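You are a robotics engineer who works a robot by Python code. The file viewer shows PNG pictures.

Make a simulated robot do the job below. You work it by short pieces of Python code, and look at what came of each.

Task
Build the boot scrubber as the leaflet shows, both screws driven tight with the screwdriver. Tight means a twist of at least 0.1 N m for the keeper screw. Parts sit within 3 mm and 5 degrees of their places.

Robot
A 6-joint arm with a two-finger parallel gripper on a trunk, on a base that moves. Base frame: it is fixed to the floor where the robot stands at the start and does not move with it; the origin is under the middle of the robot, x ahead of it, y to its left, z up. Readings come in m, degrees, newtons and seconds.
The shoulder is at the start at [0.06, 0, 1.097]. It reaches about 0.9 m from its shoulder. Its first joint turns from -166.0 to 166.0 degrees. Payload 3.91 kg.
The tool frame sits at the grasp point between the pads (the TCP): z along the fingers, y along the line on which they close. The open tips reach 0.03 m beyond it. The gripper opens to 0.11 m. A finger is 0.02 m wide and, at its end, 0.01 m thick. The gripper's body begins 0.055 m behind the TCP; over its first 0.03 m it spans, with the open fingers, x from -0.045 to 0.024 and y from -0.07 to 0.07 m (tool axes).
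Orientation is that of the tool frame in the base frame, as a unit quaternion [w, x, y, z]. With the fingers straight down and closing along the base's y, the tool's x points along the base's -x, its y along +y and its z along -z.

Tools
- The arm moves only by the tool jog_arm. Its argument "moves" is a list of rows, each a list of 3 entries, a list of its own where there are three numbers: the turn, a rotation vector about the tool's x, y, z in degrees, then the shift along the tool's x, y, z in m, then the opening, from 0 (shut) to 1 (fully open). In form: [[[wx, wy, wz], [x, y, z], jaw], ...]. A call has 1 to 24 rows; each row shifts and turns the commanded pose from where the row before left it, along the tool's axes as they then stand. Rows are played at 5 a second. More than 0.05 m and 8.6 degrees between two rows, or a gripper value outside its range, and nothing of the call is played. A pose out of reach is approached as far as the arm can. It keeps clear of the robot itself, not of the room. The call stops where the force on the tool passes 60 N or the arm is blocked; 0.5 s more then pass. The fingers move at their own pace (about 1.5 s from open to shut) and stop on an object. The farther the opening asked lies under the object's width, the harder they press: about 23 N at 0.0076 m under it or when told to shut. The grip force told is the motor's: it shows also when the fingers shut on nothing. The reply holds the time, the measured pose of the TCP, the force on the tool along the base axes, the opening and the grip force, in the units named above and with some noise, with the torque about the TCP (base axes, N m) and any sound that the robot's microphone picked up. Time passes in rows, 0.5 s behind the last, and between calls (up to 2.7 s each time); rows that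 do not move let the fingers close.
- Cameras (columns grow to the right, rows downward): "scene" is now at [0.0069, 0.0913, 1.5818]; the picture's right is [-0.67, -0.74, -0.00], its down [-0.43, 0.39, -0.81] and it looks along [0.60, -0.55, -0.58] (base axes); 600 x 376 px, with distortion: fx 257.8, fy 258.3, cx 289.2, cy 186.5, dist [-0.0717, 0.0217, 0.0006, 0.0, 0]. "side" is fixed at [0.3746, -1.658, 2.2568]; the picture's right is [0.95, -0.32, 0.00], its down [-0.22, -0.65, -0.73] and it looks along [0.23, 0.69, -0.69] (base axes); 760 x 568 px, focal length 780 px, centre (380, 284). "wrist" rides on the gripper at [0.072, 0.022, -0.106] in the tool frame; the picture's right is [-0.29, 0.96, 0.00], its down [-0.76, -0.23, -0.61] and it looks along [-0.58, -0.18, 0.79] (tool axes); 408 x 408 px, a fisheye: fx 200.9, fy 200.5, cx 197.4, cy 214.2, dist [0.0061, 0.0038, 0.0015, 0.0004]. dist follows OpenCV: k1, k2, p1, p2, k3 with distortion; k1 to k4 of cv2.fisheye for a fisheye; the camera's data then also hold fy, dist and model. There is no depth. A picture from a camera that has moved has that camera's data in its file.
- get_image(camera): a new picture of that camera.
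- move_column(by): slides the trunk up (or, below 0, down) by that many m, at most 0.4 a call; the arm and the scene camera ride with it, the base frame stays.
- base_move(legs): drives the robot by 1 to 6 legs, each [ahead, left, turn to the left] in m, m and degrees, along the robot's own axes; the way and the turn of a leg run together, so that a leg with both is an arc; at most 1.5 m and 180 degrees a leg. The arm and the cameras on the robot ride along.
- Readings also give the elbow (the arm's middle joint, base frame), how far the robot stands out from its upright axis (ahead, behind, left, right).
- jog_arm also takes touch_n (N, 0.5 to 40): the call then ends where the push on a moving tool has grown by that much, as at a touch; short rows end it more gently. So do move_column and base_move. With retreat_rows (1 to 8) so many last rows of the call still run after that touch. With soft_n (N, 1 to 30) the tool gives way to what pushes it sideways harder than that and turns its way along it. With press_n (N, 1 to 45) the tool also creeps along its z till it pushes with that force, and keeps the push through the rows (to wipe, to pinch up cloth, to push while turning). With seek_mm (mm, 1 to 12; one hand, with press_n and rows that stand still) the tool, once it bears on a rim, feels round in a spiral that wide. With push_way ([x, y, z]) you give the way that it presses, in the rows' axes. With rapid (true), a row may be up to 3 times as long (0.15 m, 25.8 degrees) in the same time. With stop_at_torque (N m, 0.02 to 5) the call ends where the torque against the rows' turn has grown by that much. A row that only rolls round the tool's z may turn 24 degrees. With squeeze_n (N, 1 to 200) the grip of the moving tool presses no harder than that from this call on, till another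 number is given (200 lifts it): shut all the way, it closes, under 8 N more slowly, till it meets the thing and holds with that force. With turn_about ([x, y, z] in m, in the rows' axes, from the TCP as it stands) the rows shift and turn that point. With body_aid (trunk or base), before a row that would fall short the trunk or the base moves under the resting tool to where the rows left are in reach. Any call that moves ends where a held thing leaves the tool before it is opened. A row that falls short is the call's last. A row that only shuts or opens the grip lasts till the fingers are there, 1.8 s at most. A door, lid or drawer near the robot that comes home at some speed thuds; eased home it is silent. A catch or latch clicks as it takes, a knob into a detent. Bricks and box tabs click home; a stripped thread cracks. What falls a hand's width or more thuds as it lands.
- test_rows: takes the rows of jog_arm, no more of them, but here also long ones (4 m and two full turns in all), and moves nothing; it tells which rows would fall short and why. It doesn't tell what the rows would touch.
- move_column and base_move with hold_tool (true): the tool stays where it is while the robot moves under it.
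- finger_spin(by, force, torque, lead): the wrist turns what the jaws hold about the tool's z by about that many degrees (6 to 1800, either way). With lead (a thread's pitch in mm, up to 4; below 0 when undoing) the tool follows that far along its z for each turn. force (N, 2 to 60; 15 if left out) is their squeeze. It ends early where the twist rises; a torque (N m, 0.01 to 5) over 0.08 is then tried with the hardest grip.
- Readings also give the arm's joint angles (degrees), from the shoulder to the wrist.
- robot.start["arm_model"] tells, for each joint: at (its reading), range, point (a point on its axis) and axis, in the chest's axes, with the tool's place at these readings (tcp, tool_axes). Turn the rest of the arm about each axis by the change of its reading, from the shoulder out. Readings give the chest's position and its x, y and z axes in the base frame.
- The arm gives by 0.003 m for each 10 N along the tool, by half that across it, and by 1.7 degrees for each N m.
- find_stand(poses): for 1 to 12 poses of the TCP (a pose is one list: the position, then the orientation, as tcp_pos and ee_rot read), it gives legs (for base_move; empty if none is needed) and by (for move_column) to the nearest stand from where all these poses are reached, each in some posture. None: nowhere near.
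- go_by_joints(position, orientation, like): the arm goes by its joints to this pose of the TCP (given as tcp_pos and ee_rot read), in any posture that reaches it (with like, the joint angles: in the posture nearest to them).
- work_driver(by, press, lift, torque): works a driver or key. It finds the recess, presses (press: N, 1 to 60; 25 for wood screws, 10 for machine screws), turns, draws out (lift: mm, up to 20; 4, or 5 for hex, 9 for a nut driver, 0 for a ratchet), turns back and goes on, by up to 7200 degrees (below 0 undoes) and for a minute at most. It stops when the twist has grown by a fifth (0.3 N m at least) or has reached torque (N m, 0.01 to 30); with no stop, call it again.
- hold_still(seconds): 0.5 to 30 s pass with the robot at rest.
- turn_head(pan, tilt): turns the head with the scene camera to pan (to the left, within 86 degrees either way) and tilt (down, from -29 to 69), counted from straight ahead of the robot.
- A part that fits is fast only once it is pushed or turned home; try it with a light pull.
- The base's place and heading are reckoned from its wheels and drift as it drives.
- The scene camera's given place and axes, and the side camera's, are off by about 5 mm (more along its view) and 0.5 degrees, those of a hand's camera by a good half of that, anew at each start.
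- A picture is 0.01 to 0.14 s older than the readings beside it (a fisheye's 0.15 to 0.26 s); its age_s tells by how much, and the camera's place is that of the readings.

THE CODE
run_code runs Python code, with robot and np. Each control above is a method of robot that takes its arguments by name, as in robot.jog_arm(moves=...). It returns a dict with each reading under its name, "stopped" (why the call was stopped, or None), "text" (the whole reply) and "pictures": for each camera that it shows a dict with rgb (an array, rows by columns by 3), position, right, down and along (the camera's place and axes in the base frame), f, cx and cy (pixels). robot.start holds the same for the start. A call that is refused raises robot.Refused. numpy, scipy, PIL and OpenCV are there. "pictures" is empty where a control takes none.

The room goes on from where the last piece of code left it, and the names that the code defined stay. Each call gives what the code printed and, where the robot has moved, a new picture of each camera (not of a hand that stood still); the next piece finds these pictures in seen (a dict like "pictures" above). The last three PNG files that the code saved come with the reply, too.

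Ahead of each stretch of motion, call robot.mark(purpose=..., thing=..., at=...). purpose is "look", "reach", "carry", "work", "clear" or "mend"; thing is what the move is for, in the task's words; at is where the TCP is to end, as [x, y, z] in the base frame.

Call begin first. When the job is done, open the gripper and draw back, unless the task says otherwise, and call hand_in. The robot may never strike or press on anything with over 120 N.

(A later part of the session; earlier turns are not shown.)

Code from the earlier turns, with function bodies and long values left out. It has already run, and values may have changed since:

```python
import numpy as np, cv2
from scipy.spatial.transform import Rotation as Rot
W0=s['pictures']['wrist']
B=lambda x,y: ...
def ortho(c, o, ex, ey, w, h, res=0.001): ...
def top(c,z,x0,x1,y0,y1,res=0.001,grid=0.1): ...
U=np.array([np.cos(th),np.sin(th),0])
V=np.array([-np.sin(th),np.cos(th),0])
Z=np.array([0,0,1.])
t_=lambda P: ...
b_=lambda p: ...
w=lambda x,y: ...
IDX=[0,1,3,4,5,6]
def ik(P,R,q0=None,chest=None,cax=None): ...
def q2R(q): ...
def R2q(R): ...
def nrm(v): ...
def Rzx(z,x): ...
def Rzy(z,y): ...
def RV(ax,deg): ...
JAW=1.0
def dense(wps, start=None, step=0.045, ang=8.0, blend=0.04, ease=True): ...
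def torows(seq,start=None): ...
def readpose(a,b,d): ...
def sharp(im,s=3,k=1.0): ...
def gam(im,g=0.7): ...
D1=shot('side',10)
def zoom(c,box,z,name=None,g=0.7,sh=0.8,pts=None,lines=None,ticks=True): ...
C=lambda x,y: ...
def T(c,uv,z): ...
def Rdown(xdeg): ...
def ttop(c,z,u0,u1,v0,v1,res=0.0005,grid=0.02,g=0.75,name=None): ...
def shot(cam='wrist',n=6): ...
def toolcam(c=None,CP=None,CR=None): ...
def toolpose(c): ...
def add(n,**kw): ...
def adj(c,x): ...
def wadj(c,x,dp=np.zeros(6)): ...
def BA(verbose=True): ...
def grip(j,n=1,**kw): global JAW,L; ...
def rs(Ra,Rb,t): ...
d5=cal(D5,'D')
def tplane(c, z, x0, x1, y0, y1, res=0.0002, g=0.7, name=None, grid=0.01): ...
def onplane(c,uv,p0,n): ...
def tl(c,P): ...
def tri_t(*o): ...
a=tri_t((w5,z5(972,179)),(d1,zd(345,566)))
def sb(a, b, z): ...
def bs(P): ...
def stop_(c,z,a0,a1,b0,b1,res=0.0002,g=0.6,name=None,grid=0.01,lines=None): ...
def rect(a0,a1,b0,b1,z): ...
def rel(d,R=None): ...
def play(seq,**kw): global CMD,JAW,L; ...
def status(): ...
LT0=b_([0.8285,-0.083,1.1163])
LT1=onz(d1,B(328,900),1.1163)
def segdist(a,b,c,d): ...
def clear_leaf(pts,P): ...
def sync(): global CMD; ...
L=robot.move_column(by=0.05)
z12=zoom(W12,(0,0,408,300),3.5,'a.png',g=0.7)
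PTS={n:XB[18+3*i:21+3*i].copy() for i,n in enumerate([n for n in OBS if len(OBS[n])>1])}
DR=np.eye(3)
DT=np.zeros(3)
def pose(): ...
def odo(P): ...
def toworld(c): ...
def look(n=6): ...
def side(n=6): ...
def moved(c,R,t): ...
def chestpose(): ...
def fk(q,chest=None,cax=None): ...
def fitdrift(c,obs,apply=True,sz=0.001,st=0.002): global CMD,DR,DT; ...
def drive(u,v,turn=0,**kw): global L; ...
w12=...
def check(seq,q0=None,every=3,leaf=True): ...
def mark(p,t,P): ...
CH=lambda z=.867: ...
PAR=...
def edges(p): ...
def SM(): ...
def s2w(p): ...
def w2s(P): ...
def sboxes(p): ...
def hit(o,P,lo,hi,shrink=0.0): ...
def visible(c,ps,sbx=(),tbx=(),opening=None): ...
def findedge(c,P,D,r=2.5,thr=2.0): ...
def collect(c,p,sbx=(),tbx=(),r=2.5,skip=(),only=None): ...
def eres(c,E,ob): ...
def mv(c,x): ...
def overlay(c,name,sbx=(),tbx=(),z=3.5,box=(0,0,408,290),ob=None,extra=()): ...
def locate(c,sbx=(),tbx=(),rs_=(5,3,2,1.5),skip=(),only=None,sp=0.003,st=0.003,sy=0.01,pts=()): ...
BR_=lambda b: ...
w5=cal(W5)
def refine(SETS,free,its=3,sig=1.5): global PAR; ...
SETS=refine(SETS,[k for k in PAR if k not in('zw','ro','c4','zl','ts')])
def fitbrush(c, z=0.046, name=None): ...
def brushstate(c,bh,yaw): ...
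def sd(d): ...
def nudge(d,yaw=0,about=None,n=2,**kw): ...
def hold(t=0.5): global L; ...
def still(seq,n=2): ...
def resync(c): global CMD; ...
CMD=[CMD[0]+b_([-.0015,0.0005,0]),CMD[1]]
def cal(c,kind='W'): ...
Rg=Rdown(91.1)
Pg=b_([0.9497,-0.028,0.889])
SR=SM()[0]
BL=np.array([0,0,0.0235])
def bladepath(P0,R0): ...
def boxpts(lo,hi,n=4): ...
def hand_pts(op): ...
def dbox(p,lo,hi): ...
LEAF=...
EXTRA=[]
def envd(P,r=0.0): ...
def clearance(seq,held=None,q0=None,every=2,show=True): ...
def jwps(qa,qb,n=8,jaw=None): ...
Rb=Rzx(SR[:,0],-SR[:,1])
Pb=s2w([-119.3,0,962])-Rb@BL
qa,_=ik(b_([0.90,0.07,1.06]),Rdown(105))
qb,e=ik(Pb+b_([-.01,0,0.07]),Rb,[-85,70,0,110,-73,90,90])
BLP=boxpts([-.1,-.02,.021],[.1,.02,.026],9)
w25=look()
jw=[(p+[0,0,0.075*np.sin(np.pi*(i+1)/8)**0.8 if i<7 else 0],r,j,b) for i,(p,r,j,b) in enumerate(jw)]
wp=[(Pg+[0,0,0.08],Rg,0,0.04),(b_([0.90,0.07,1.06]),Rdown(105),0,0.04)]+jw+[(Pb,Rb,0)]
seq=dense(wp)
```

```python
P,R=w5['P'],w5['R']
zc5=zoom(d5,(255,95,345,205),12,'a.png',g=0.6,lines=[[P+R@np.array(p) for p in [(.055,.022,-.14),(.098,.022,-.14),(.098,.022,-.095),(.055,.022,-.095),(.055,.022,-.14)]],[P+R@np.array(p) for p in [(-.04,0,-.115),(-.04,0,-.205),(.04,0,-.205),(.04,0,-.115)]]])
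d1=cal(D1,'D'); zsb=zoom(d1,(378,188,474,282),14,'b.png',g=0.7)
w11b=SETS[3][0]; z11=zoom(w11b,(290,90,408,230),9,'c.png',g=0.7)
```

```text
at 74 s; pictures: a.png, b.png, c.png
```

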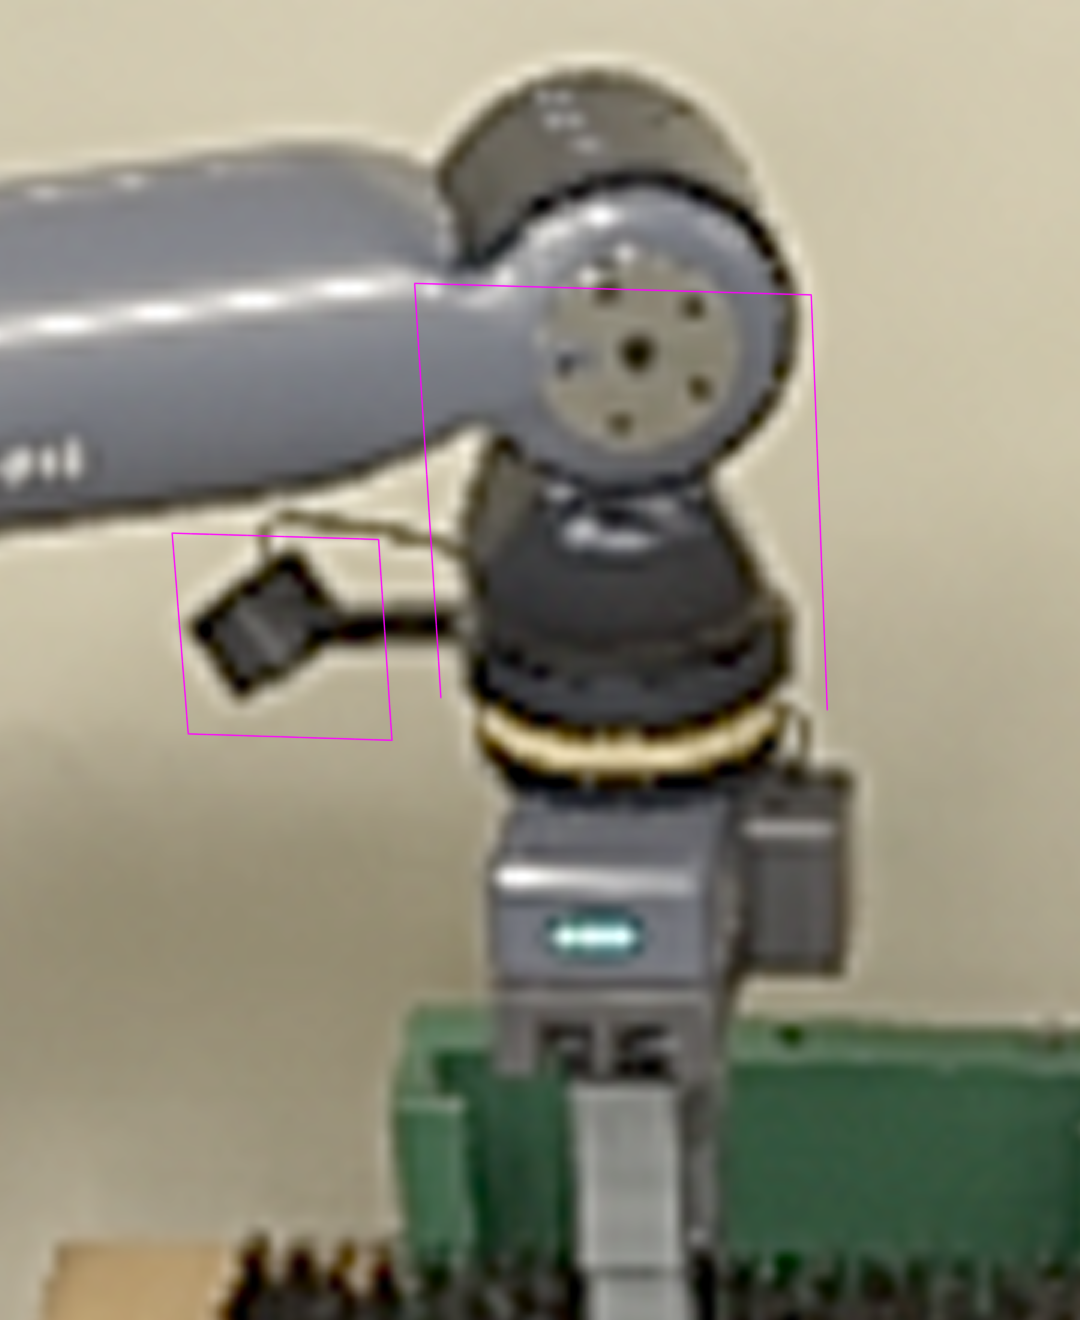

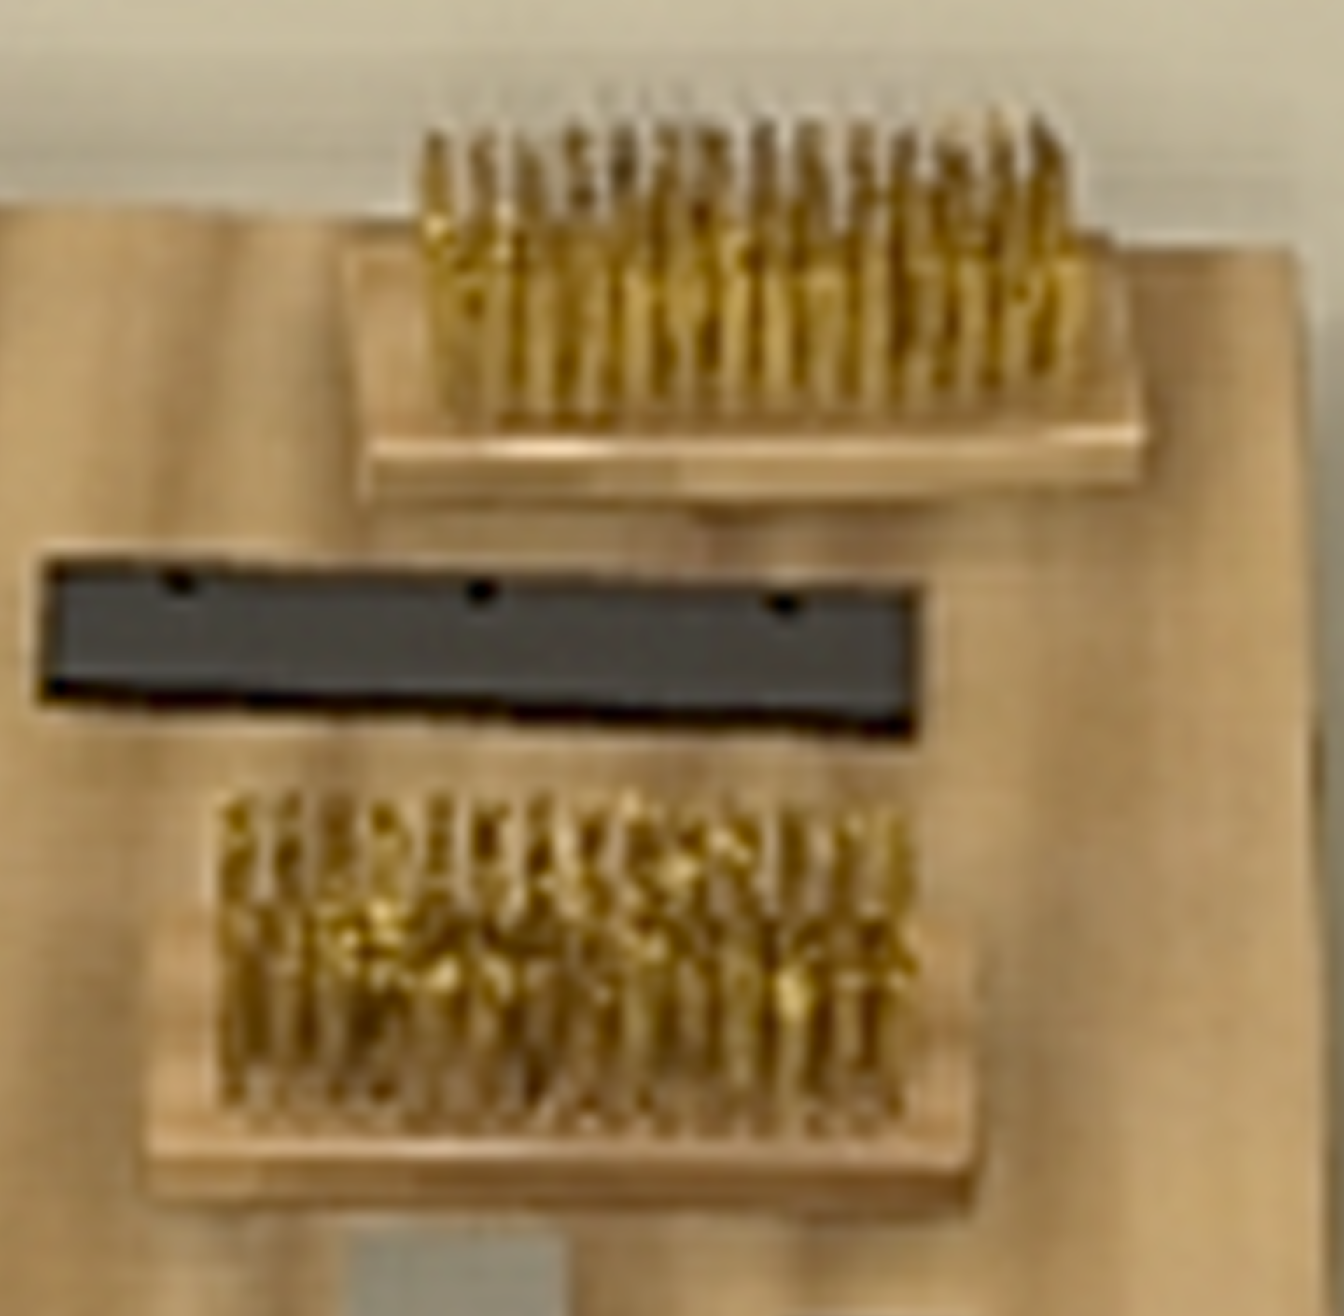

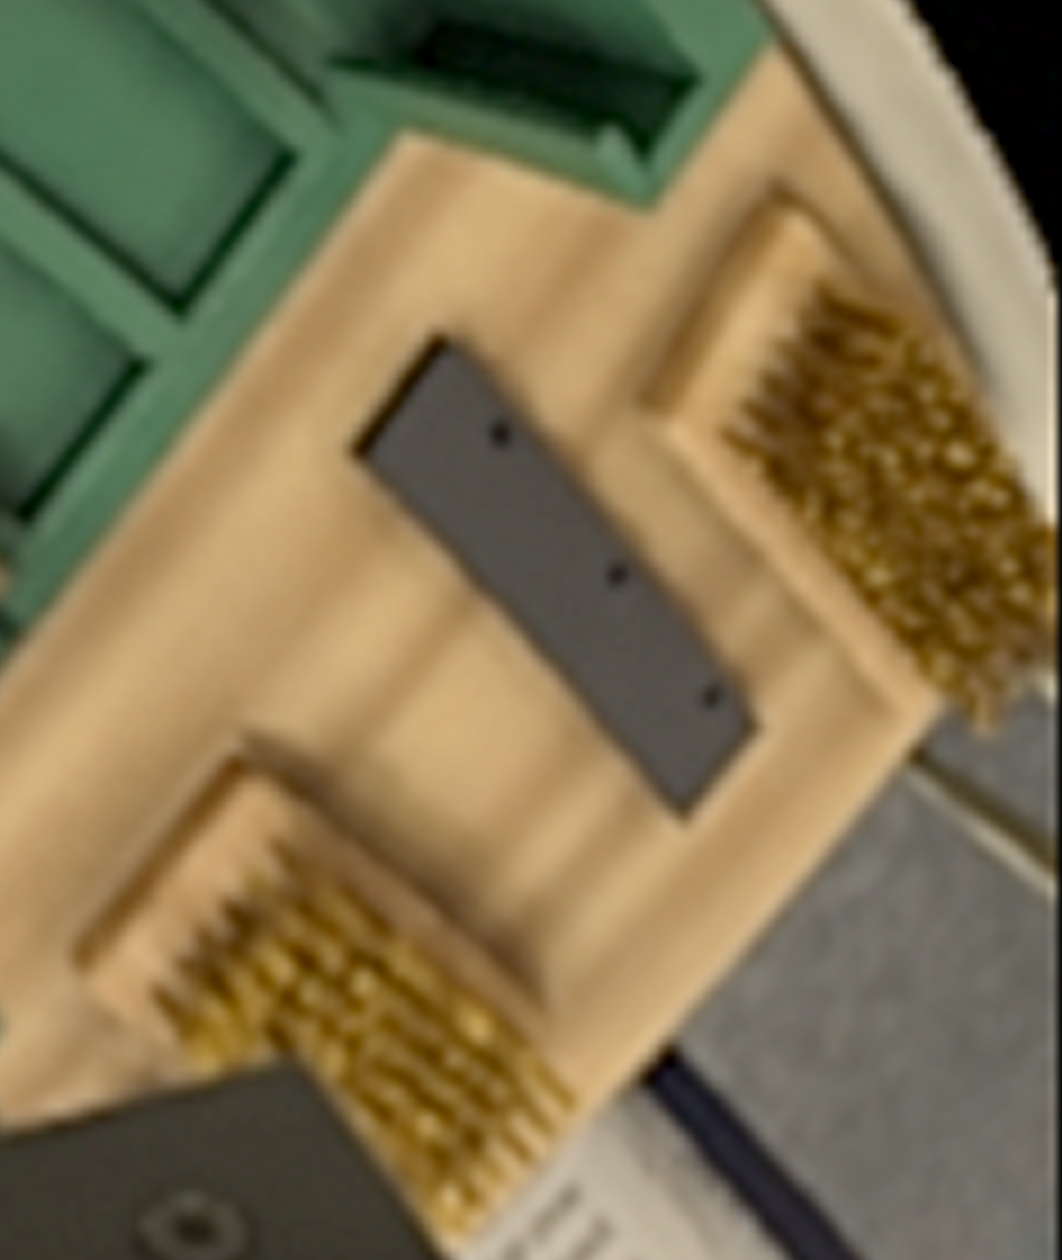

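```python
zt=.869
print('A side',[T(d1,zsb(*uv),zt) for uv in [(372,452),(1142,432),(345,262),(1118,240)]]); print('A bottom',[T(d1,zsb(*uv),.853) for uv in [(367,497),(1138,480)]])
print('B side',[T(d1,zsb(*uv),zt) for uv in [(150,1140),(972,1162),(160,920),(970,930)]]); print('B bottom',[T(d1,zsb(*uv),.853) for uv in [(150,1195),(970,1210)]])
print('A wrist',[T(w11b,z11(*uv),zt) for uv in [(667,425),(800,215)]],'B wrist',[T(w11b,z11(*uv),zt) for uv in [(82,972),(250,770)]])
print('B w12',[T(w12,z12(*uv),zt) for uv in [(590,197),(655,87),(853,322),(916,222)]])
# tuft tips: far row on the plane of the far row
for nm,uv,v in [('B far tips',(560,795),.164),('A far tips',(760,125),.372)]: print(nm,t_(onplane(d1,zsb(*uv),b_([0,v,0]),V)))
# wall: foot line and near edge
w0=cal(W0)
for uv in [(922,332),(893,440)]: print('wall foot',T(w0,w(*uv),0))
print('wall edge',tri_t((w0,w(922,332)),(d1,a(568,680))) if False else '')
zw1=zoom(w11b,(130,0,230,60),12,'a.png',g=0.8)
zw2=zoom(w12,(270,0,408,120),10,'b.png',g=0.8)
P,R=w5['P'],w5['R']
for uv in [(190,630),(242,698),(292,550),(338,615),(470,650),(790,650),(800,330)]: print(tl(w5,onplane(d5,zc5(*uv),P+R[:,1]*(.022 if uv[0]<400 else 0),R[:,1])))
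```

```text
A side [array([0.9251, 0.3001, 0.869 ]), array([1.0791, 0.3144, 0.869 ]), array([0.9174, 0.361 , 0.869 ]), array([1.0751, 0.3763, 0.869 ])]
A bottom [array([0.9241, 0.3054, 0.853 ]), array([1.0794, 0.3188, 0.853 ])]
B side [array([0.8909, 0.0953, 0.869 ]), array([1.0442, 0.0973, 0.869 ]), array([0.8897, 0.1572, 0.869 ]), array([1.0441, 0.1624, 0.869 ])]
B bottom [array([0.8908, 0.0974, 0.853 ]), array([1.0447, 0.1014, 0.853 ])]
A wrist [array([0.9191, 0.3026, 0.869 ]), array([0.9153, 0.3681, 0.869 ])] B wrist [array([0.882 , 0.1016, 0.869 ]), array([0.8812, 0.1665, 0.869 ])]
B w12 [array([0.8904, 0.0955, 0.869 ]), array([0.8913, 0.1646, 0.869 ]), array([1.0423, 0.1004, 0.869 ]), array([1.0415, 0.168 , 0.869 ])]
B far tips [0.9651 0.164  0.8981]
A far tips [1.0007 0.372  0.8989]
wall foot [0.31   0.4565 0.    ]
wall foot [0.5751 0.4551 0.    ]
wall edge 
[ 0.0959  0.022  -0.1182]
[ 0.086   0.022  -0.1032]
[ 0.0732  0.022  -0.1368]
[ 0.0645  0.022  -0.1226]
[ 0.0333 -0.     -0.1256]
[-0.0328 -0.     -0.1278]
[-0.0375 -0.     -0.1972]
at 74 s; pictures: a.png, b.png
```

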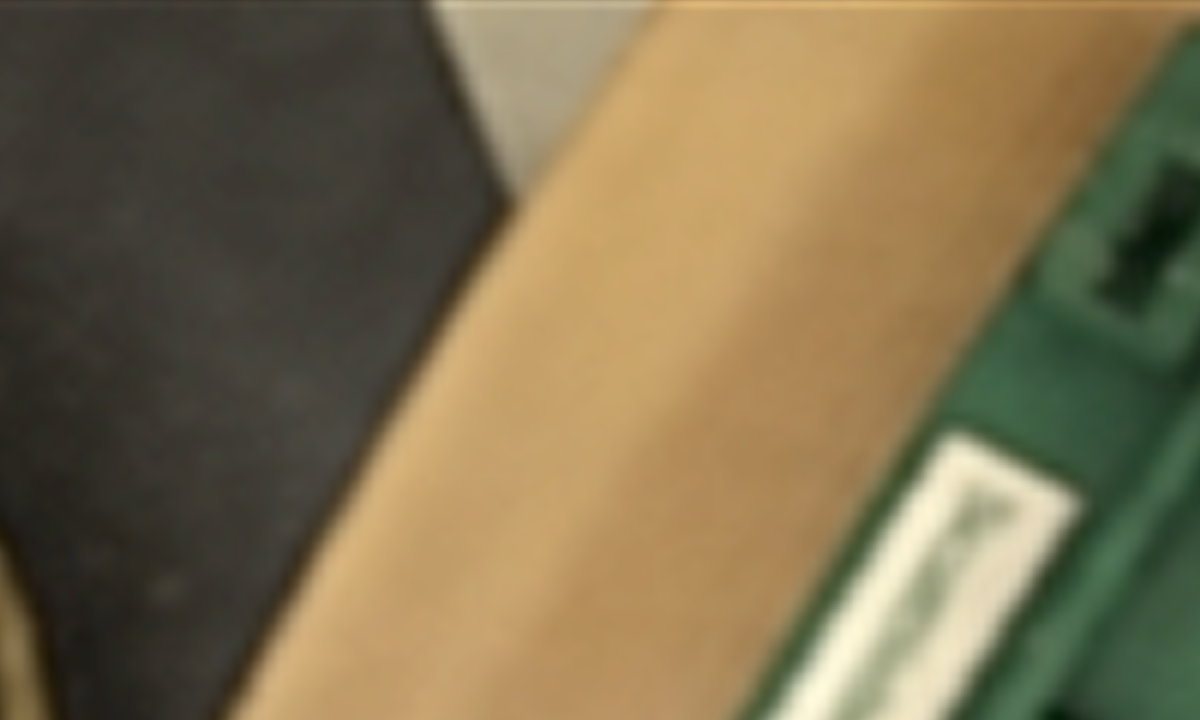

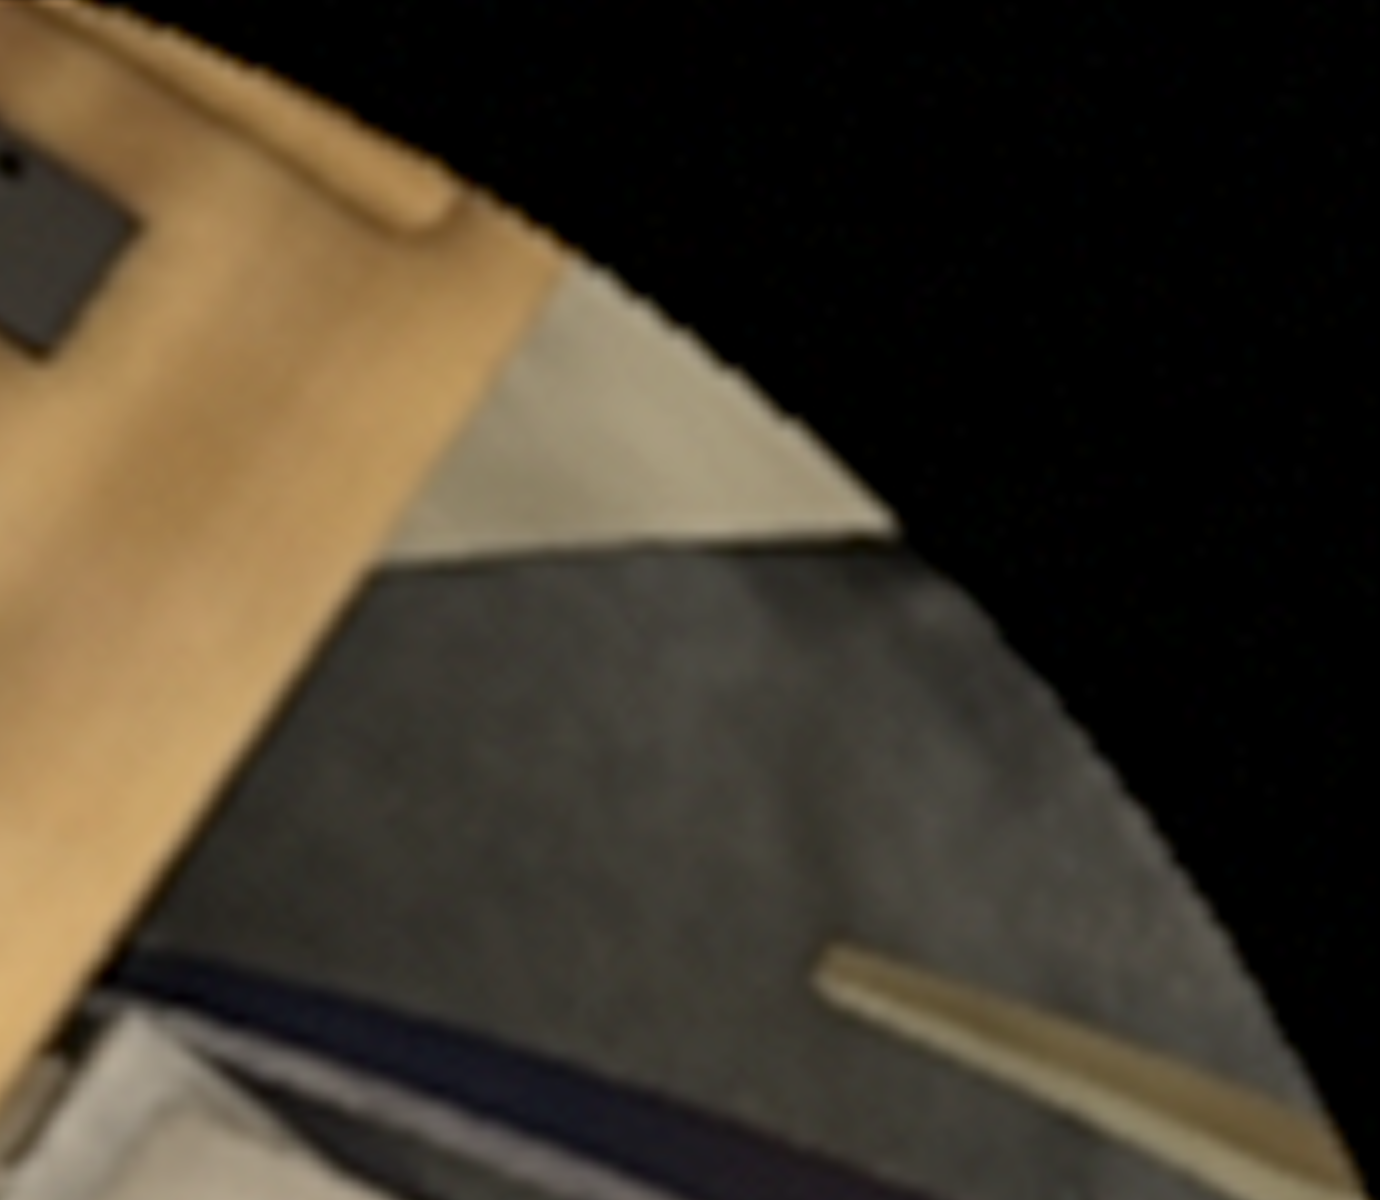

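```python
def hand_pts(op):
    h=op/2
    cam=np.array([[x,y,z] for x,z in[(.097,-.118),(.087,-.101),(.062,-.12),(.073,-.139),(.07,-.104),(.045,-.123)] for y in(0.004,.04)])
    return np.concatenate([boxpts([-.024,-.055,-.075],[.024,.055,-.055]),boxpts([-.026,-.074,-.105],[.026,.074,-.075]),boxpts([-.046,-.02,-.10],[-.02,.02,-.055]),cam,
      boxpts([-.01,h,-.055],[.01,h+.017,.007]),boxpts([-.01,h,.007],[.01,h+.01,.03]),boxpts([-.01,-h-.017,-.055],[.01,-h,.007]),boxpts([-.01,-h-.01,.007],[.01,-h,.03])])
def envd(P,r=0.0):
    ps=w2s(P); t=t_(P); out={}
    out['scr']=min(dbox(ps,np.array(lo,float),np.array(hi,float)).min() for lo,hi in sboxes(PAR)+[([-92,-76,858],[92,76,909]),([-101,-79,858],[101,79,879]),([-134,-140,850],[124,140,859])]+EXTRA)/1e3-r
    out['tab']=dbox(t,np.array([.495,-.76,.82]),np.array([1.11,.41,.853])).min()-r
    out['wall']=dbox(t,np.array([.30,.45,0]),np.array([1.6,.55,2.5])).min()-r
    out['leaf']=np.linalg.norm(P[:,None]-LEAF[None],axis=2).min()-r
    ch,ax=chestpose(); q=(P-ch)@ax
    out['chest']=min(dbox(q,np.array([-.15,-.115,-.245]),np.array([.175,.115,-.165])).min(),dbox(q,np.array([-.02,-.08,-.17]),np.array([.14,.08,.06])).min())-r
    return out
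def clearance(seq,held=None,q0=None,every=2,show=True,op0=None):
    q=q0; worst={}
    for i,(p,r,j) in enumerate(seq):
        q,e=ik(p,r,q); _,_,pts=fk(q); op=max(j*.11,(op0 or 0.04) if held is not None else 0)
        ds=[envd(p+hand_pts(op)@r.T),envd(np.linspace(p-r[:,2]*.17,p-r[:,2]*.125,4),.036),envd(pts[5][None],.05),envd(np.linspace(pts[3],pts[5],8),.045),envd(pts[3][None],.062)]
        d={k:min(x[k] for x in ds) for k in ds[0]}
        if held is not None: d.update({'h_'+k:v for k,v in envd(p+held@r.T).items()})
        if show and (i%every==0 or i==len(seq)-1 or e>2): print(i,t_(p).round(3),q.round(0)[IDX],'e%.0f'%e,{k:int(v*1e3) for k,v in d.items() if v<0.04})
        for k,v in d.items(): worst[k]=min(worst.get(k,1),v)
    print('worst',{k:int(v*1e3) for k,v in worst.items()}); return q
TILT=45
def sidepick(cu,cv,yaw,back=0.008):
    ax=RV(Z,yaw)@U; t=np.radians(TILT); R=Rzx(ax*np.sin(t)-Z*np.cos(t),-ax); tip=b_([cu,cv,0.882])-ax*back*0
    return tip-R[:,2]*.03,R
def sideplace(sgn,zc):
    t=np.radians(TILT); z=SR[:,0]*np.sin(t)+sgn*SR[:,1]*np.cos(t); R=Rzx(z,-SR[:,0]); tip=s2w([0,sgn*(107-29),zc])
    return tip-R[:,2]*.03,R
KP={'blade':(s2w([-119.3,0,918])-Rb@BL,Rb),'pickA':sidepick(.9985,.34,5.3),'pickB':sidepick(.967,.131,1.3),'L':sideplace(1,988),'R':sideplace(-1,988),'Lh':sideplace(1,1050),'Rh':sideplace(-1,1050)}
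r=robot.find_stand(poses=[odo(p)+list(map(float,R2q(DR.T@R))) for p,R in KP.values()]); print(r['text'])
Q0={'blade':[-80,70,0,110,-70,90,90],'pickA':[-10,60,0,60,30,20,0],'pickB':[0,50,0,80,30,20,0],'L':[-20,40,0,130,30,-60,30],'R':[-40,50,0,110,-70,80,0],'Lh':[-20,40,0,130,30,-60,30],'Rh':[-40,50,0,110,-70,80,0]}
def allik(P,R,ch=None,ax=None):
    sols=[]
    for j5,j6 in[(0,50),(90,60),(-90,60),(0,-50),(150,50),(-150,50),(90,-60),(-90,-60)]:
        for j7 in(-120,0,120):
            q,e=ik(P,R,[-20,50,0,90,j5,j6,j7],ch,ax)
            if e<1 and not any(abs(q-s_).max()<3 for s_ in sols): sols.append(q)
    return [s_.round(0)[IDX] for s_ in sols]
ch,ax=chestpose()
for bu,bv in[(0.25,-0.08)]:
    for k,(P,R) in KP.items(): print(k,t_(P).round(3),t_(P-R[:,2]*.205).round(3),allik(P,R,b_([bu,bv,1.147]),ax))
```

```text
legs: []
by: -0.1
blade [0.55  0.201 0.918] [0.345 0.202 0.918] [array([-60.,  79., 111.,  82., -92., -80.]), array([-60.,  79., 111., -98.,  92., 100.])]
pickA [0.977 0.338 0.903] [0.833 0.325 1.048] [array([ -15.,   84.,   31.,  137.,  -32., -119.]), array([-15.,  84.,  31., -43.,  32.,  61.])]
pickB [0.946 0.131 0.903] [0.801 0.127 1.048] [array([  1.,  67.,  70.,  86., -13., -72.]), array([  1.,  67.,  70., -94.,  13., 108.])]
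L [0.672 0.257 0.988] [0.526 0.113 0.988] [array([-17.,  66., 116.,  -7., -92.,  90.])]
R [0.671 0.144 0.988] [0.527 0.29  0.988] [array([-36.,  67.,  92., -78.,  94.,  70.]), array([ -36.,   67.,   92.,  102.,  -94., -110.])]
Lh [0.672 0.257 1.05 ] [0.526 0.113 1.05 ] [array([-17.,  54., 121.,  -7., -84.,  91.])]
Rh [0.671 0.144 1.05 ] [0.527 0.29  1.05 ] [array([-36.,  58.,  96., -78.,  96.,  65.]), array([ -36.,   58.,   96.,  102.,  -96., -115.])]
at 74 s; pictures: scene, wrist, side
```

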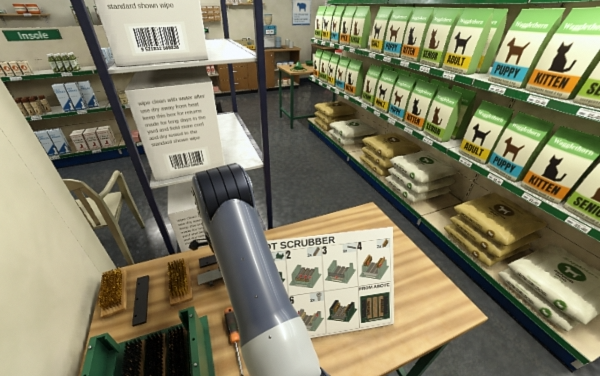

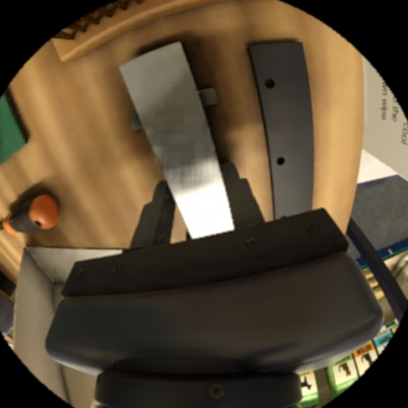

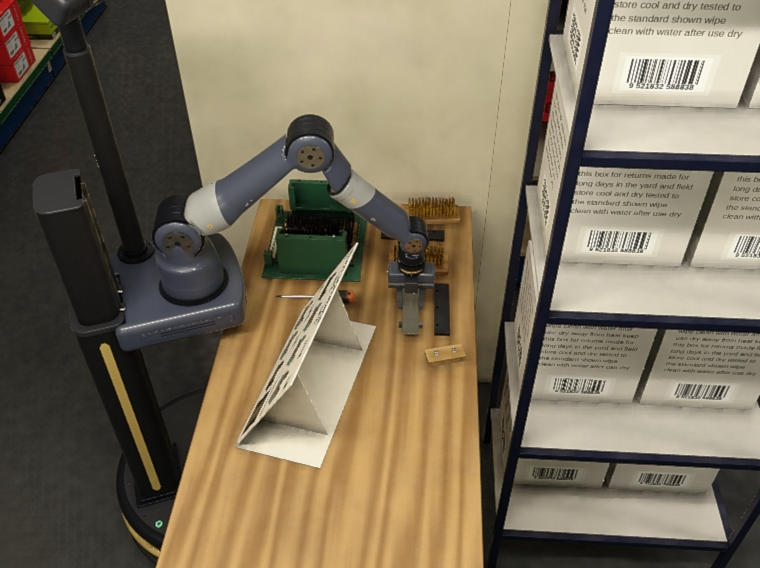

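```python
def oracle(bu,bv,dz,items):
    ch,ax=chestpose(); new=b_([bu,bv,ch[2]+dz]); sh=ch-new; out={}
    for k,(P,R,qg) in items.items():
        q,e=ik(P,R,qg,new,ax); q0=np.array(L['joint angles']); qa_,_=ik(CMD[0]+[0,0,.2],CMD[1])
        rows=[(CMD[0]+[0,0,.2],CMD[1],JAW)]; qh,_=ik(P+[0,0,.12],R,q,new,ax)
        rows+=[(p,r,JAW) for p,r,_,_ in jwps(qa_,qh,10)]+[(P+sh+[0,0,z],R,JAW) for z in(.08,.04,.02,0)]
        out[k]=(q.round(0)[IDX].tolist(),round(e),robot.test_rows(moves=torows(rows))['text'][:110])
        print((bu,bv,dz),k,out[k])
IT={'blade':(*KP['blade'],[-60,79,0,111,-98,92,100]),'L':(*KP['L'],[-17,66,0,116,-7,-92,90]),'pickA':(*KP['pickA'],[-15,84,0,31,-43,32,61])}
for c in [(0.25,-0.08,0),(0.27,-0.12,0),(0.25,-0.06,-0.08)]: oracle(*c,IT)
```

```text
(0.25, -0.08, 0) blade ([-60.0, 79.0, 111.0, -98.0, 92.0, 100.0], 0, 'every row is in reach')
(0.25, -0.08, 0) L ([-17.0, 66.0, 116.0, -7.0, -92.0, 90.0], 0, 'every row is in reach')
(0.25, -0.08, 0) pickA ([-15.0, 84.0, 31.0, -43.0, 32.0, 61.0], 0, 'every row is in reach')
(0.27, -0.12, 0) blade ([-65.0, 78.0, 105.0, -93.0, 90.0, 93.0], 0, 'every row is in reach')
(0.27, -0.12, 0) L ([-25.0, 66.0, 114.0, 2.0, -90.0, 90.0], 0, 'every row is in reach')
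(0.27, -0.12, 0) pickA ([-19.0, 86.0, 26.0, -43.0, 36.0, 63.0], 0, 'every row is in reach')
(0.25, -0.06, -0.08) blade ([-59.0, 65.0, 122.0, -99.0, 91.0, 98.0], 0, "would fall short: row 15 (row 15: the arm would meet the robot's body; short by 0.004 m and 0.0 degrees; the l")
(0.25, -0.06, -0.08) L ([-13.0, 50.0, 124.0, -10.0, -84.0, 91.0], 0, 'every row is in reach')
(0.25, -0.06, -0.08) pickA ([-13.0, 73.0, 39.0, -39.0, 33.0, 56.0], 0, 'every row is in reach')
at 74 s; pictures: scene, wrist, side
```

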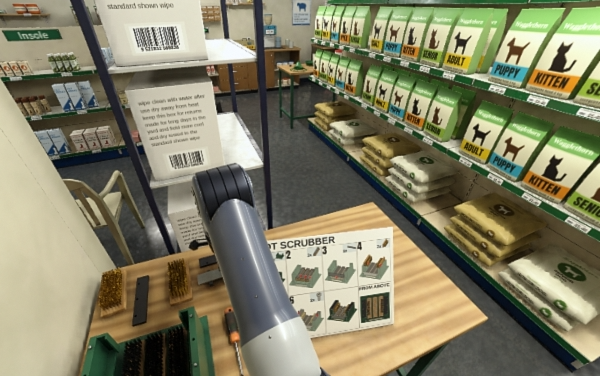

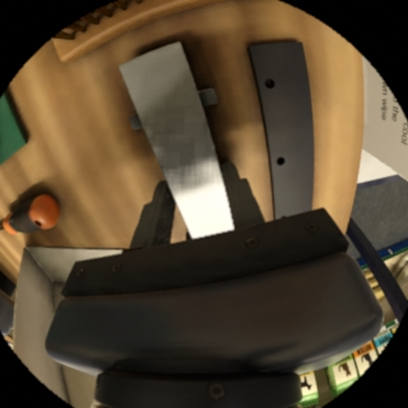

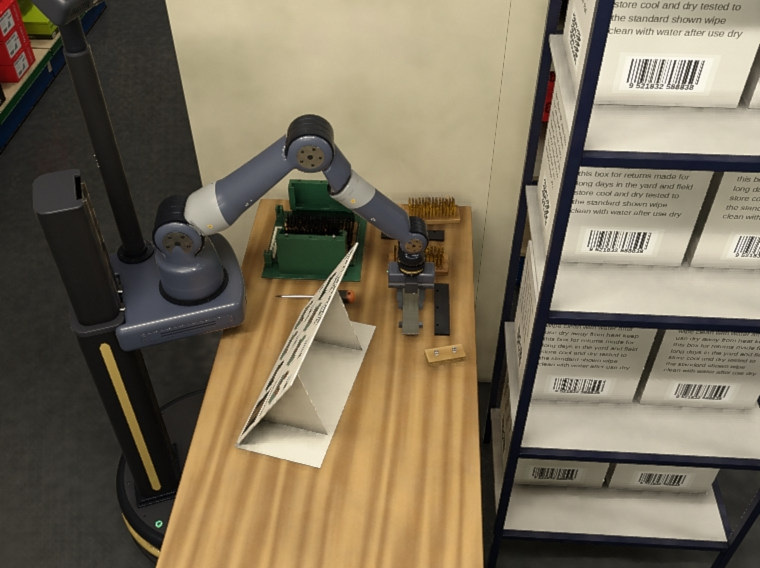

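```python
mark("carry","scraper blade",KP['blade'][0])
seq=dense([(Pg+[0,0,0.08],Rg,0,0.04),(b_([0.90,0.12,1.09]),Rdown(110),0)]); clearance(seq,BLP,show=False)
play(seq)
drive(0.26,-0.10)
print(L['opening'])
qa=np.array(L['joint angles']); qb,e=ik(Pb+b_([-.01,0,0.07]),Rb,[-60,70,0,110,-98,90,100]); print(qa,qb,e)
jw=jwps(qa,qb); jw=[(p+[0,0,0.035*np.sin(np.pi*(i+1)/8)**0.8 if i<7 else 0],r,j,b) for i,(p,r,j,b) in enumerate(jw)]
seq=dense(jw+[(Pb,Rb,0)]); clearance(seq,BLP,every=3)
```

```text
worst {'scr': 112, 'tab': 27, 'wall': 225, 'leaf': 57, 'chest': 195, 'h_scr': 111, 'h_tab': 31, 'h_wall': 229, 'h_leaf': 132, 'h_chest': 350}
t 76.3 tcp(T) [0.8961 0.1237 1.0903] err mm [-3.9  3.7  0.3] deg [ 0.16 -0.2  -0.44] F(T) [ 0.7  0.3 -4.1] Tq [0.01 0.01 0.02] open 0.0394 22.8 q [-2.5, 39.2, 0.0, 72.3, 0.1, 68.1, 94.1] chest z 1.1474
t 77.6 tcp(T) [0.7862 0.1267 1.0902] err mm [0. 0. 0.] deg [0. 0. 0.] F(T) [-0.3  1.1 -2.7] Tq [-0.03 -0.01  0.02] open 0.0394 22.9 q [-2.4, 39.3, 0.0, 72.2, 0.1, 68.1, 94.0] chest z 1.1467
heading 0.0 chest [ 0.2621 -0.0984  1.1467]
0.0394
[-2.4 39.3  0.  72.2  0.1 68.1 94. ] [-65.3868  57.1636   0.     119.4676 -93.222   89.8896  86.6973] 2.40076438235987e-13
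0 [0.775 0.127 1.085] [-4. 39. 73. -2. 69. 94.] e0 {}
3 [0.715 0.128 1.058] [-13.  40.  79. -16.  75.  92.] e0 {}
6 [0.669 0.12  1.045] [-22.  41.  86. -29.  78.  90.] e0 {'scr': 38, 'h_scr': 24}
9 [0.639 0.115 1.043] [-31.  43.  93. -42.  81.  88.] e0 {'scr': 27, 'h_scr': 10}
12 [0.618 0.12  1.046] [-40.  45. 101. -55.  84.  86.] e0 {'scr': 24, 'h_scr': 21}
15 [0.599 0.137 1.048] [-48.  48. 107. -68.  85.  85.] e0 {'scr': 29, 'h_scr': 31}
18 [0.575 0.166 1.045] [-57.  52. 114. -81.  87.  86.] e0 {}
21 [0.544 0.198 1.025] [-64.  59. 119. -94.  90.  88.] e0 {}
23 [0.55  0.201 0.962] [-63.  71. 113. -95.  90.  94.] e0 {'scr': 31, 'h_scr': 29}
worst {'scr': 24, 'tab': 40, 'wall': 125, 'leaf': 172, 'chest': 51, 'h_scr': 10, 'h_tab': 88, 'h_wall': 148, 'h_leaf': 102, 'h_chest': 144}
at 78 s; pictures: scene, wrist, side
```

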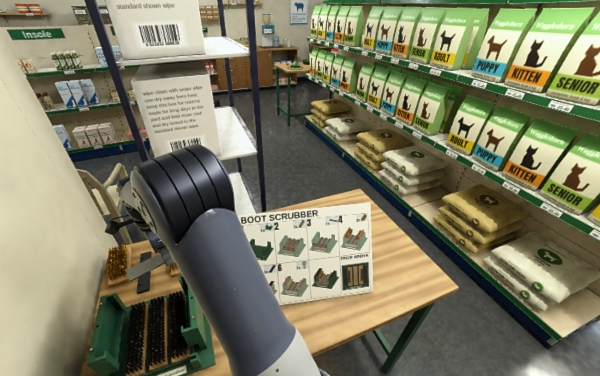

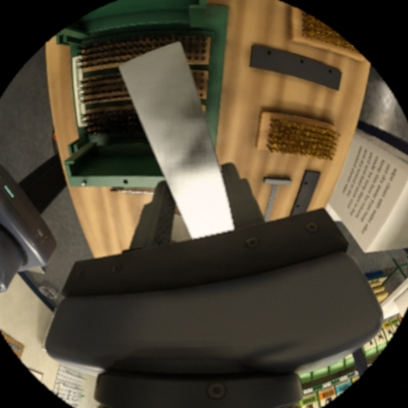

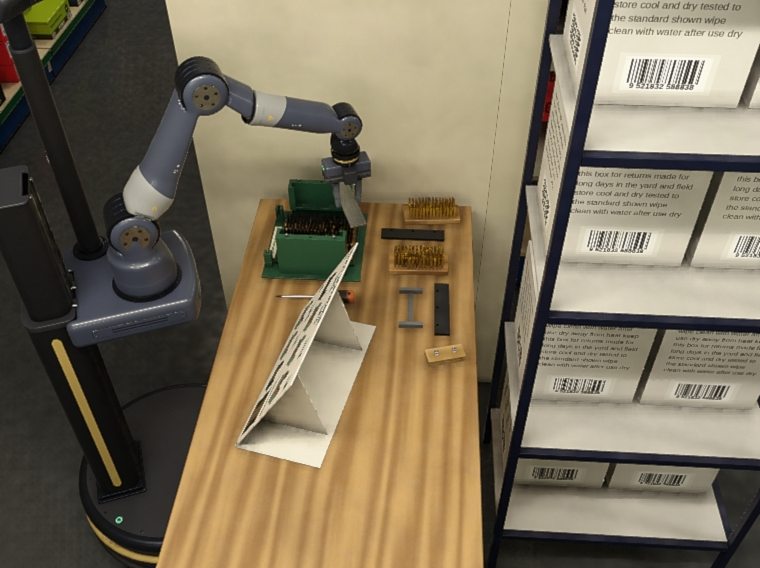

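```python
FB=[([-101,-79,860],[101,79,909])]
HBL=[([-.102,-.022,.019],[.102,.022,.027])]
def relocate(sbx,tbx,rs_=(7,5,3,2,1.5),**kw):
    global DR,DT,CMD
    c0=look(); c=locate(c0,sbx,tbx,rs_,sp=0.006,sy=0.015,**kw)
    Rd=c['R']@c0['R'].T; yaw=Rot.from_matrix(Rd).as_rotvec()[2]; R=RV(Z,np.degrees(yaw)); t=c['P']-R@c0['P']; t[2]=0
    DR=R@DR; DT=R@DT+t; resync(c); return c
w26=relocate(FB,HBL); overlay(w26,'a.png',FB,HBL)
qa,_=ik(*CMD); qb,e=ik(Pb+b_([-.01,0,0.07]),Rb,[-60,70,0,110,-98,90,100])
jw=jwps(qa,qb); jw=[(p+[0,0,0.055*np.sin(np.pi*(i+1)/8)**0.8 if i<7 else 0],r,j,b) for i,(p,r,j,b) in enumerate(jw)]
seq=dense(jw+[(Pb,Rb,0)]); clearance(seq,BLP,show=False); print(len(seq)); print(robot.test_rows(moves=torows(seq[-23:]+[(KP['blade'][0],Rb,0)]))['text'])
```

```text
tool shift mm [-7.19  4.92  2.91] rot [-1.08  0.01  0.72] n 119 med px 0.17
worst {'scr': 31, 'tab': 40, 'wall': 125, 'leaf': 178, 'chest': 57, 'h_scr': 24, 'h_tab': 88, 'h_wall': 148, 'h_leaf': 105, 'h_chest': 156}
24
every row is in reach
at 78 s; pictures: scene, wrist, side, a.png
```

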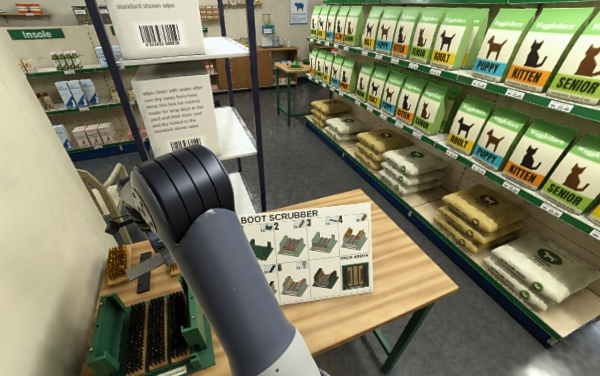

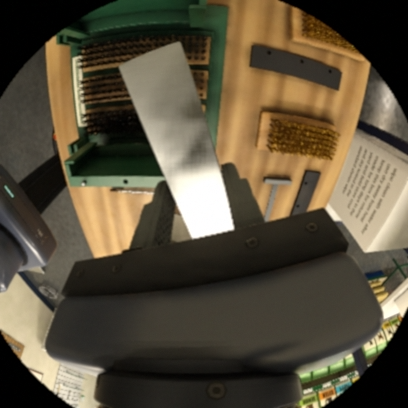

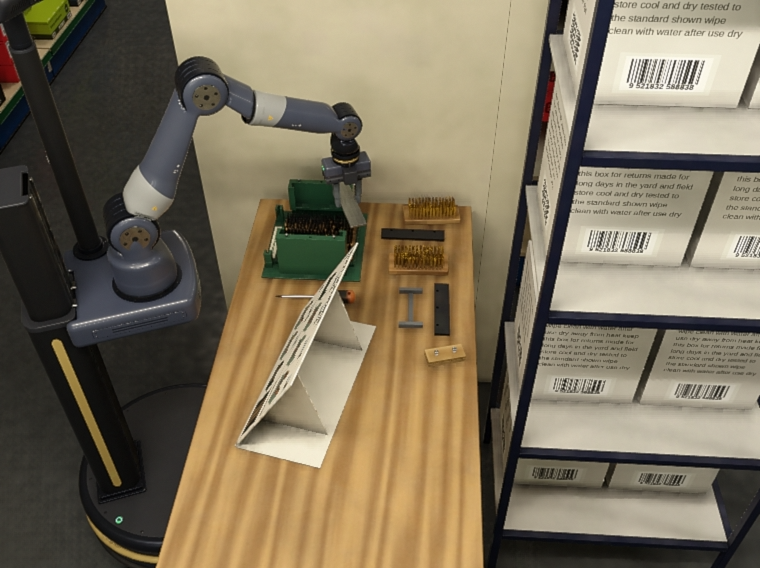

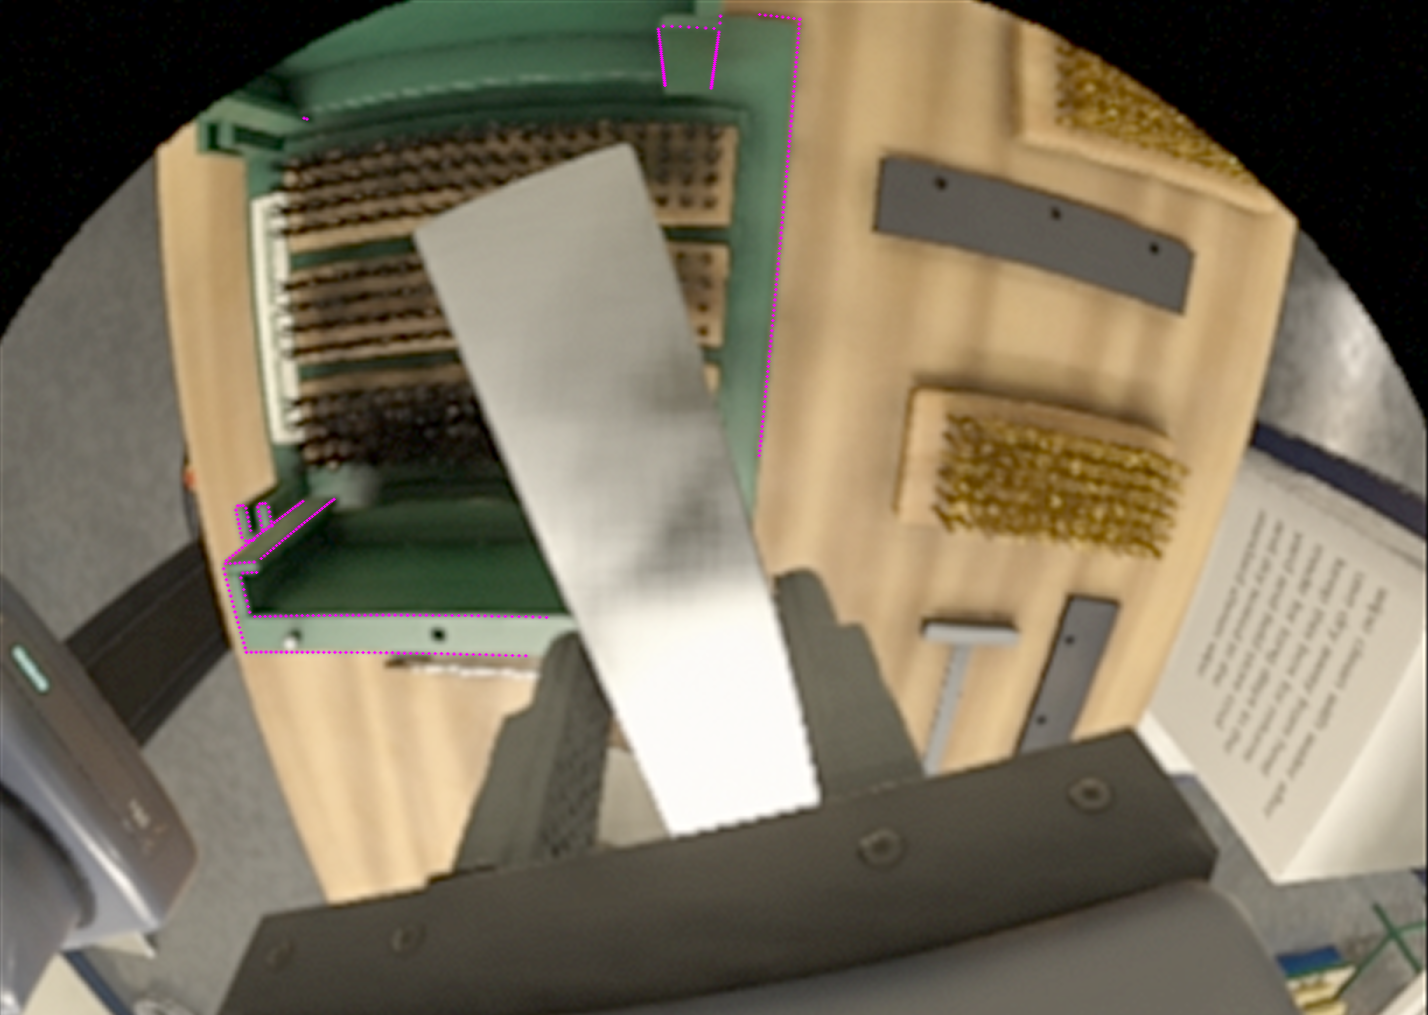

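```python
DT=DT+b_([0.003,-0.004,0])
resync(look(1))
qa,_=ik(*CMD)
jw=jwps(qa,qb); jw=[(p+[0,0,0.055*np.sin(np.pi*(i+1)/8)**0.8 if i<7 else 0],r,j,b) for i,(p,r,j,b) in enumerate(jw)]
seq=dense(jw+[(Pb,Rb,0)],ang=8.4)
play(still(seq,3))
w27=look(10); overlay(w27,'a.png',FB,HBL)
d27=side(10); zoom(d27,(215,190,335,290),12,'b.png');
```

```text
t 83.1 tcp(T) [0.5457 0.2026 0.9659] err mm [-4.3  1.4  3.9] deg [-0.45  0.21 -0.11] F(T) [-0.4  0.4 -3.5] Tq [0.   0.11 0.01] open 0.0394 23.4 q [-62.8, 70.0, 0.0, 112.6, -94.9, 90.2, 92.2] chest z 1.1479
   mean F(T) [-0.74  0.29 -3.73]
at 83 s; pictures: scene, wrist, side, a.png, b.png
```

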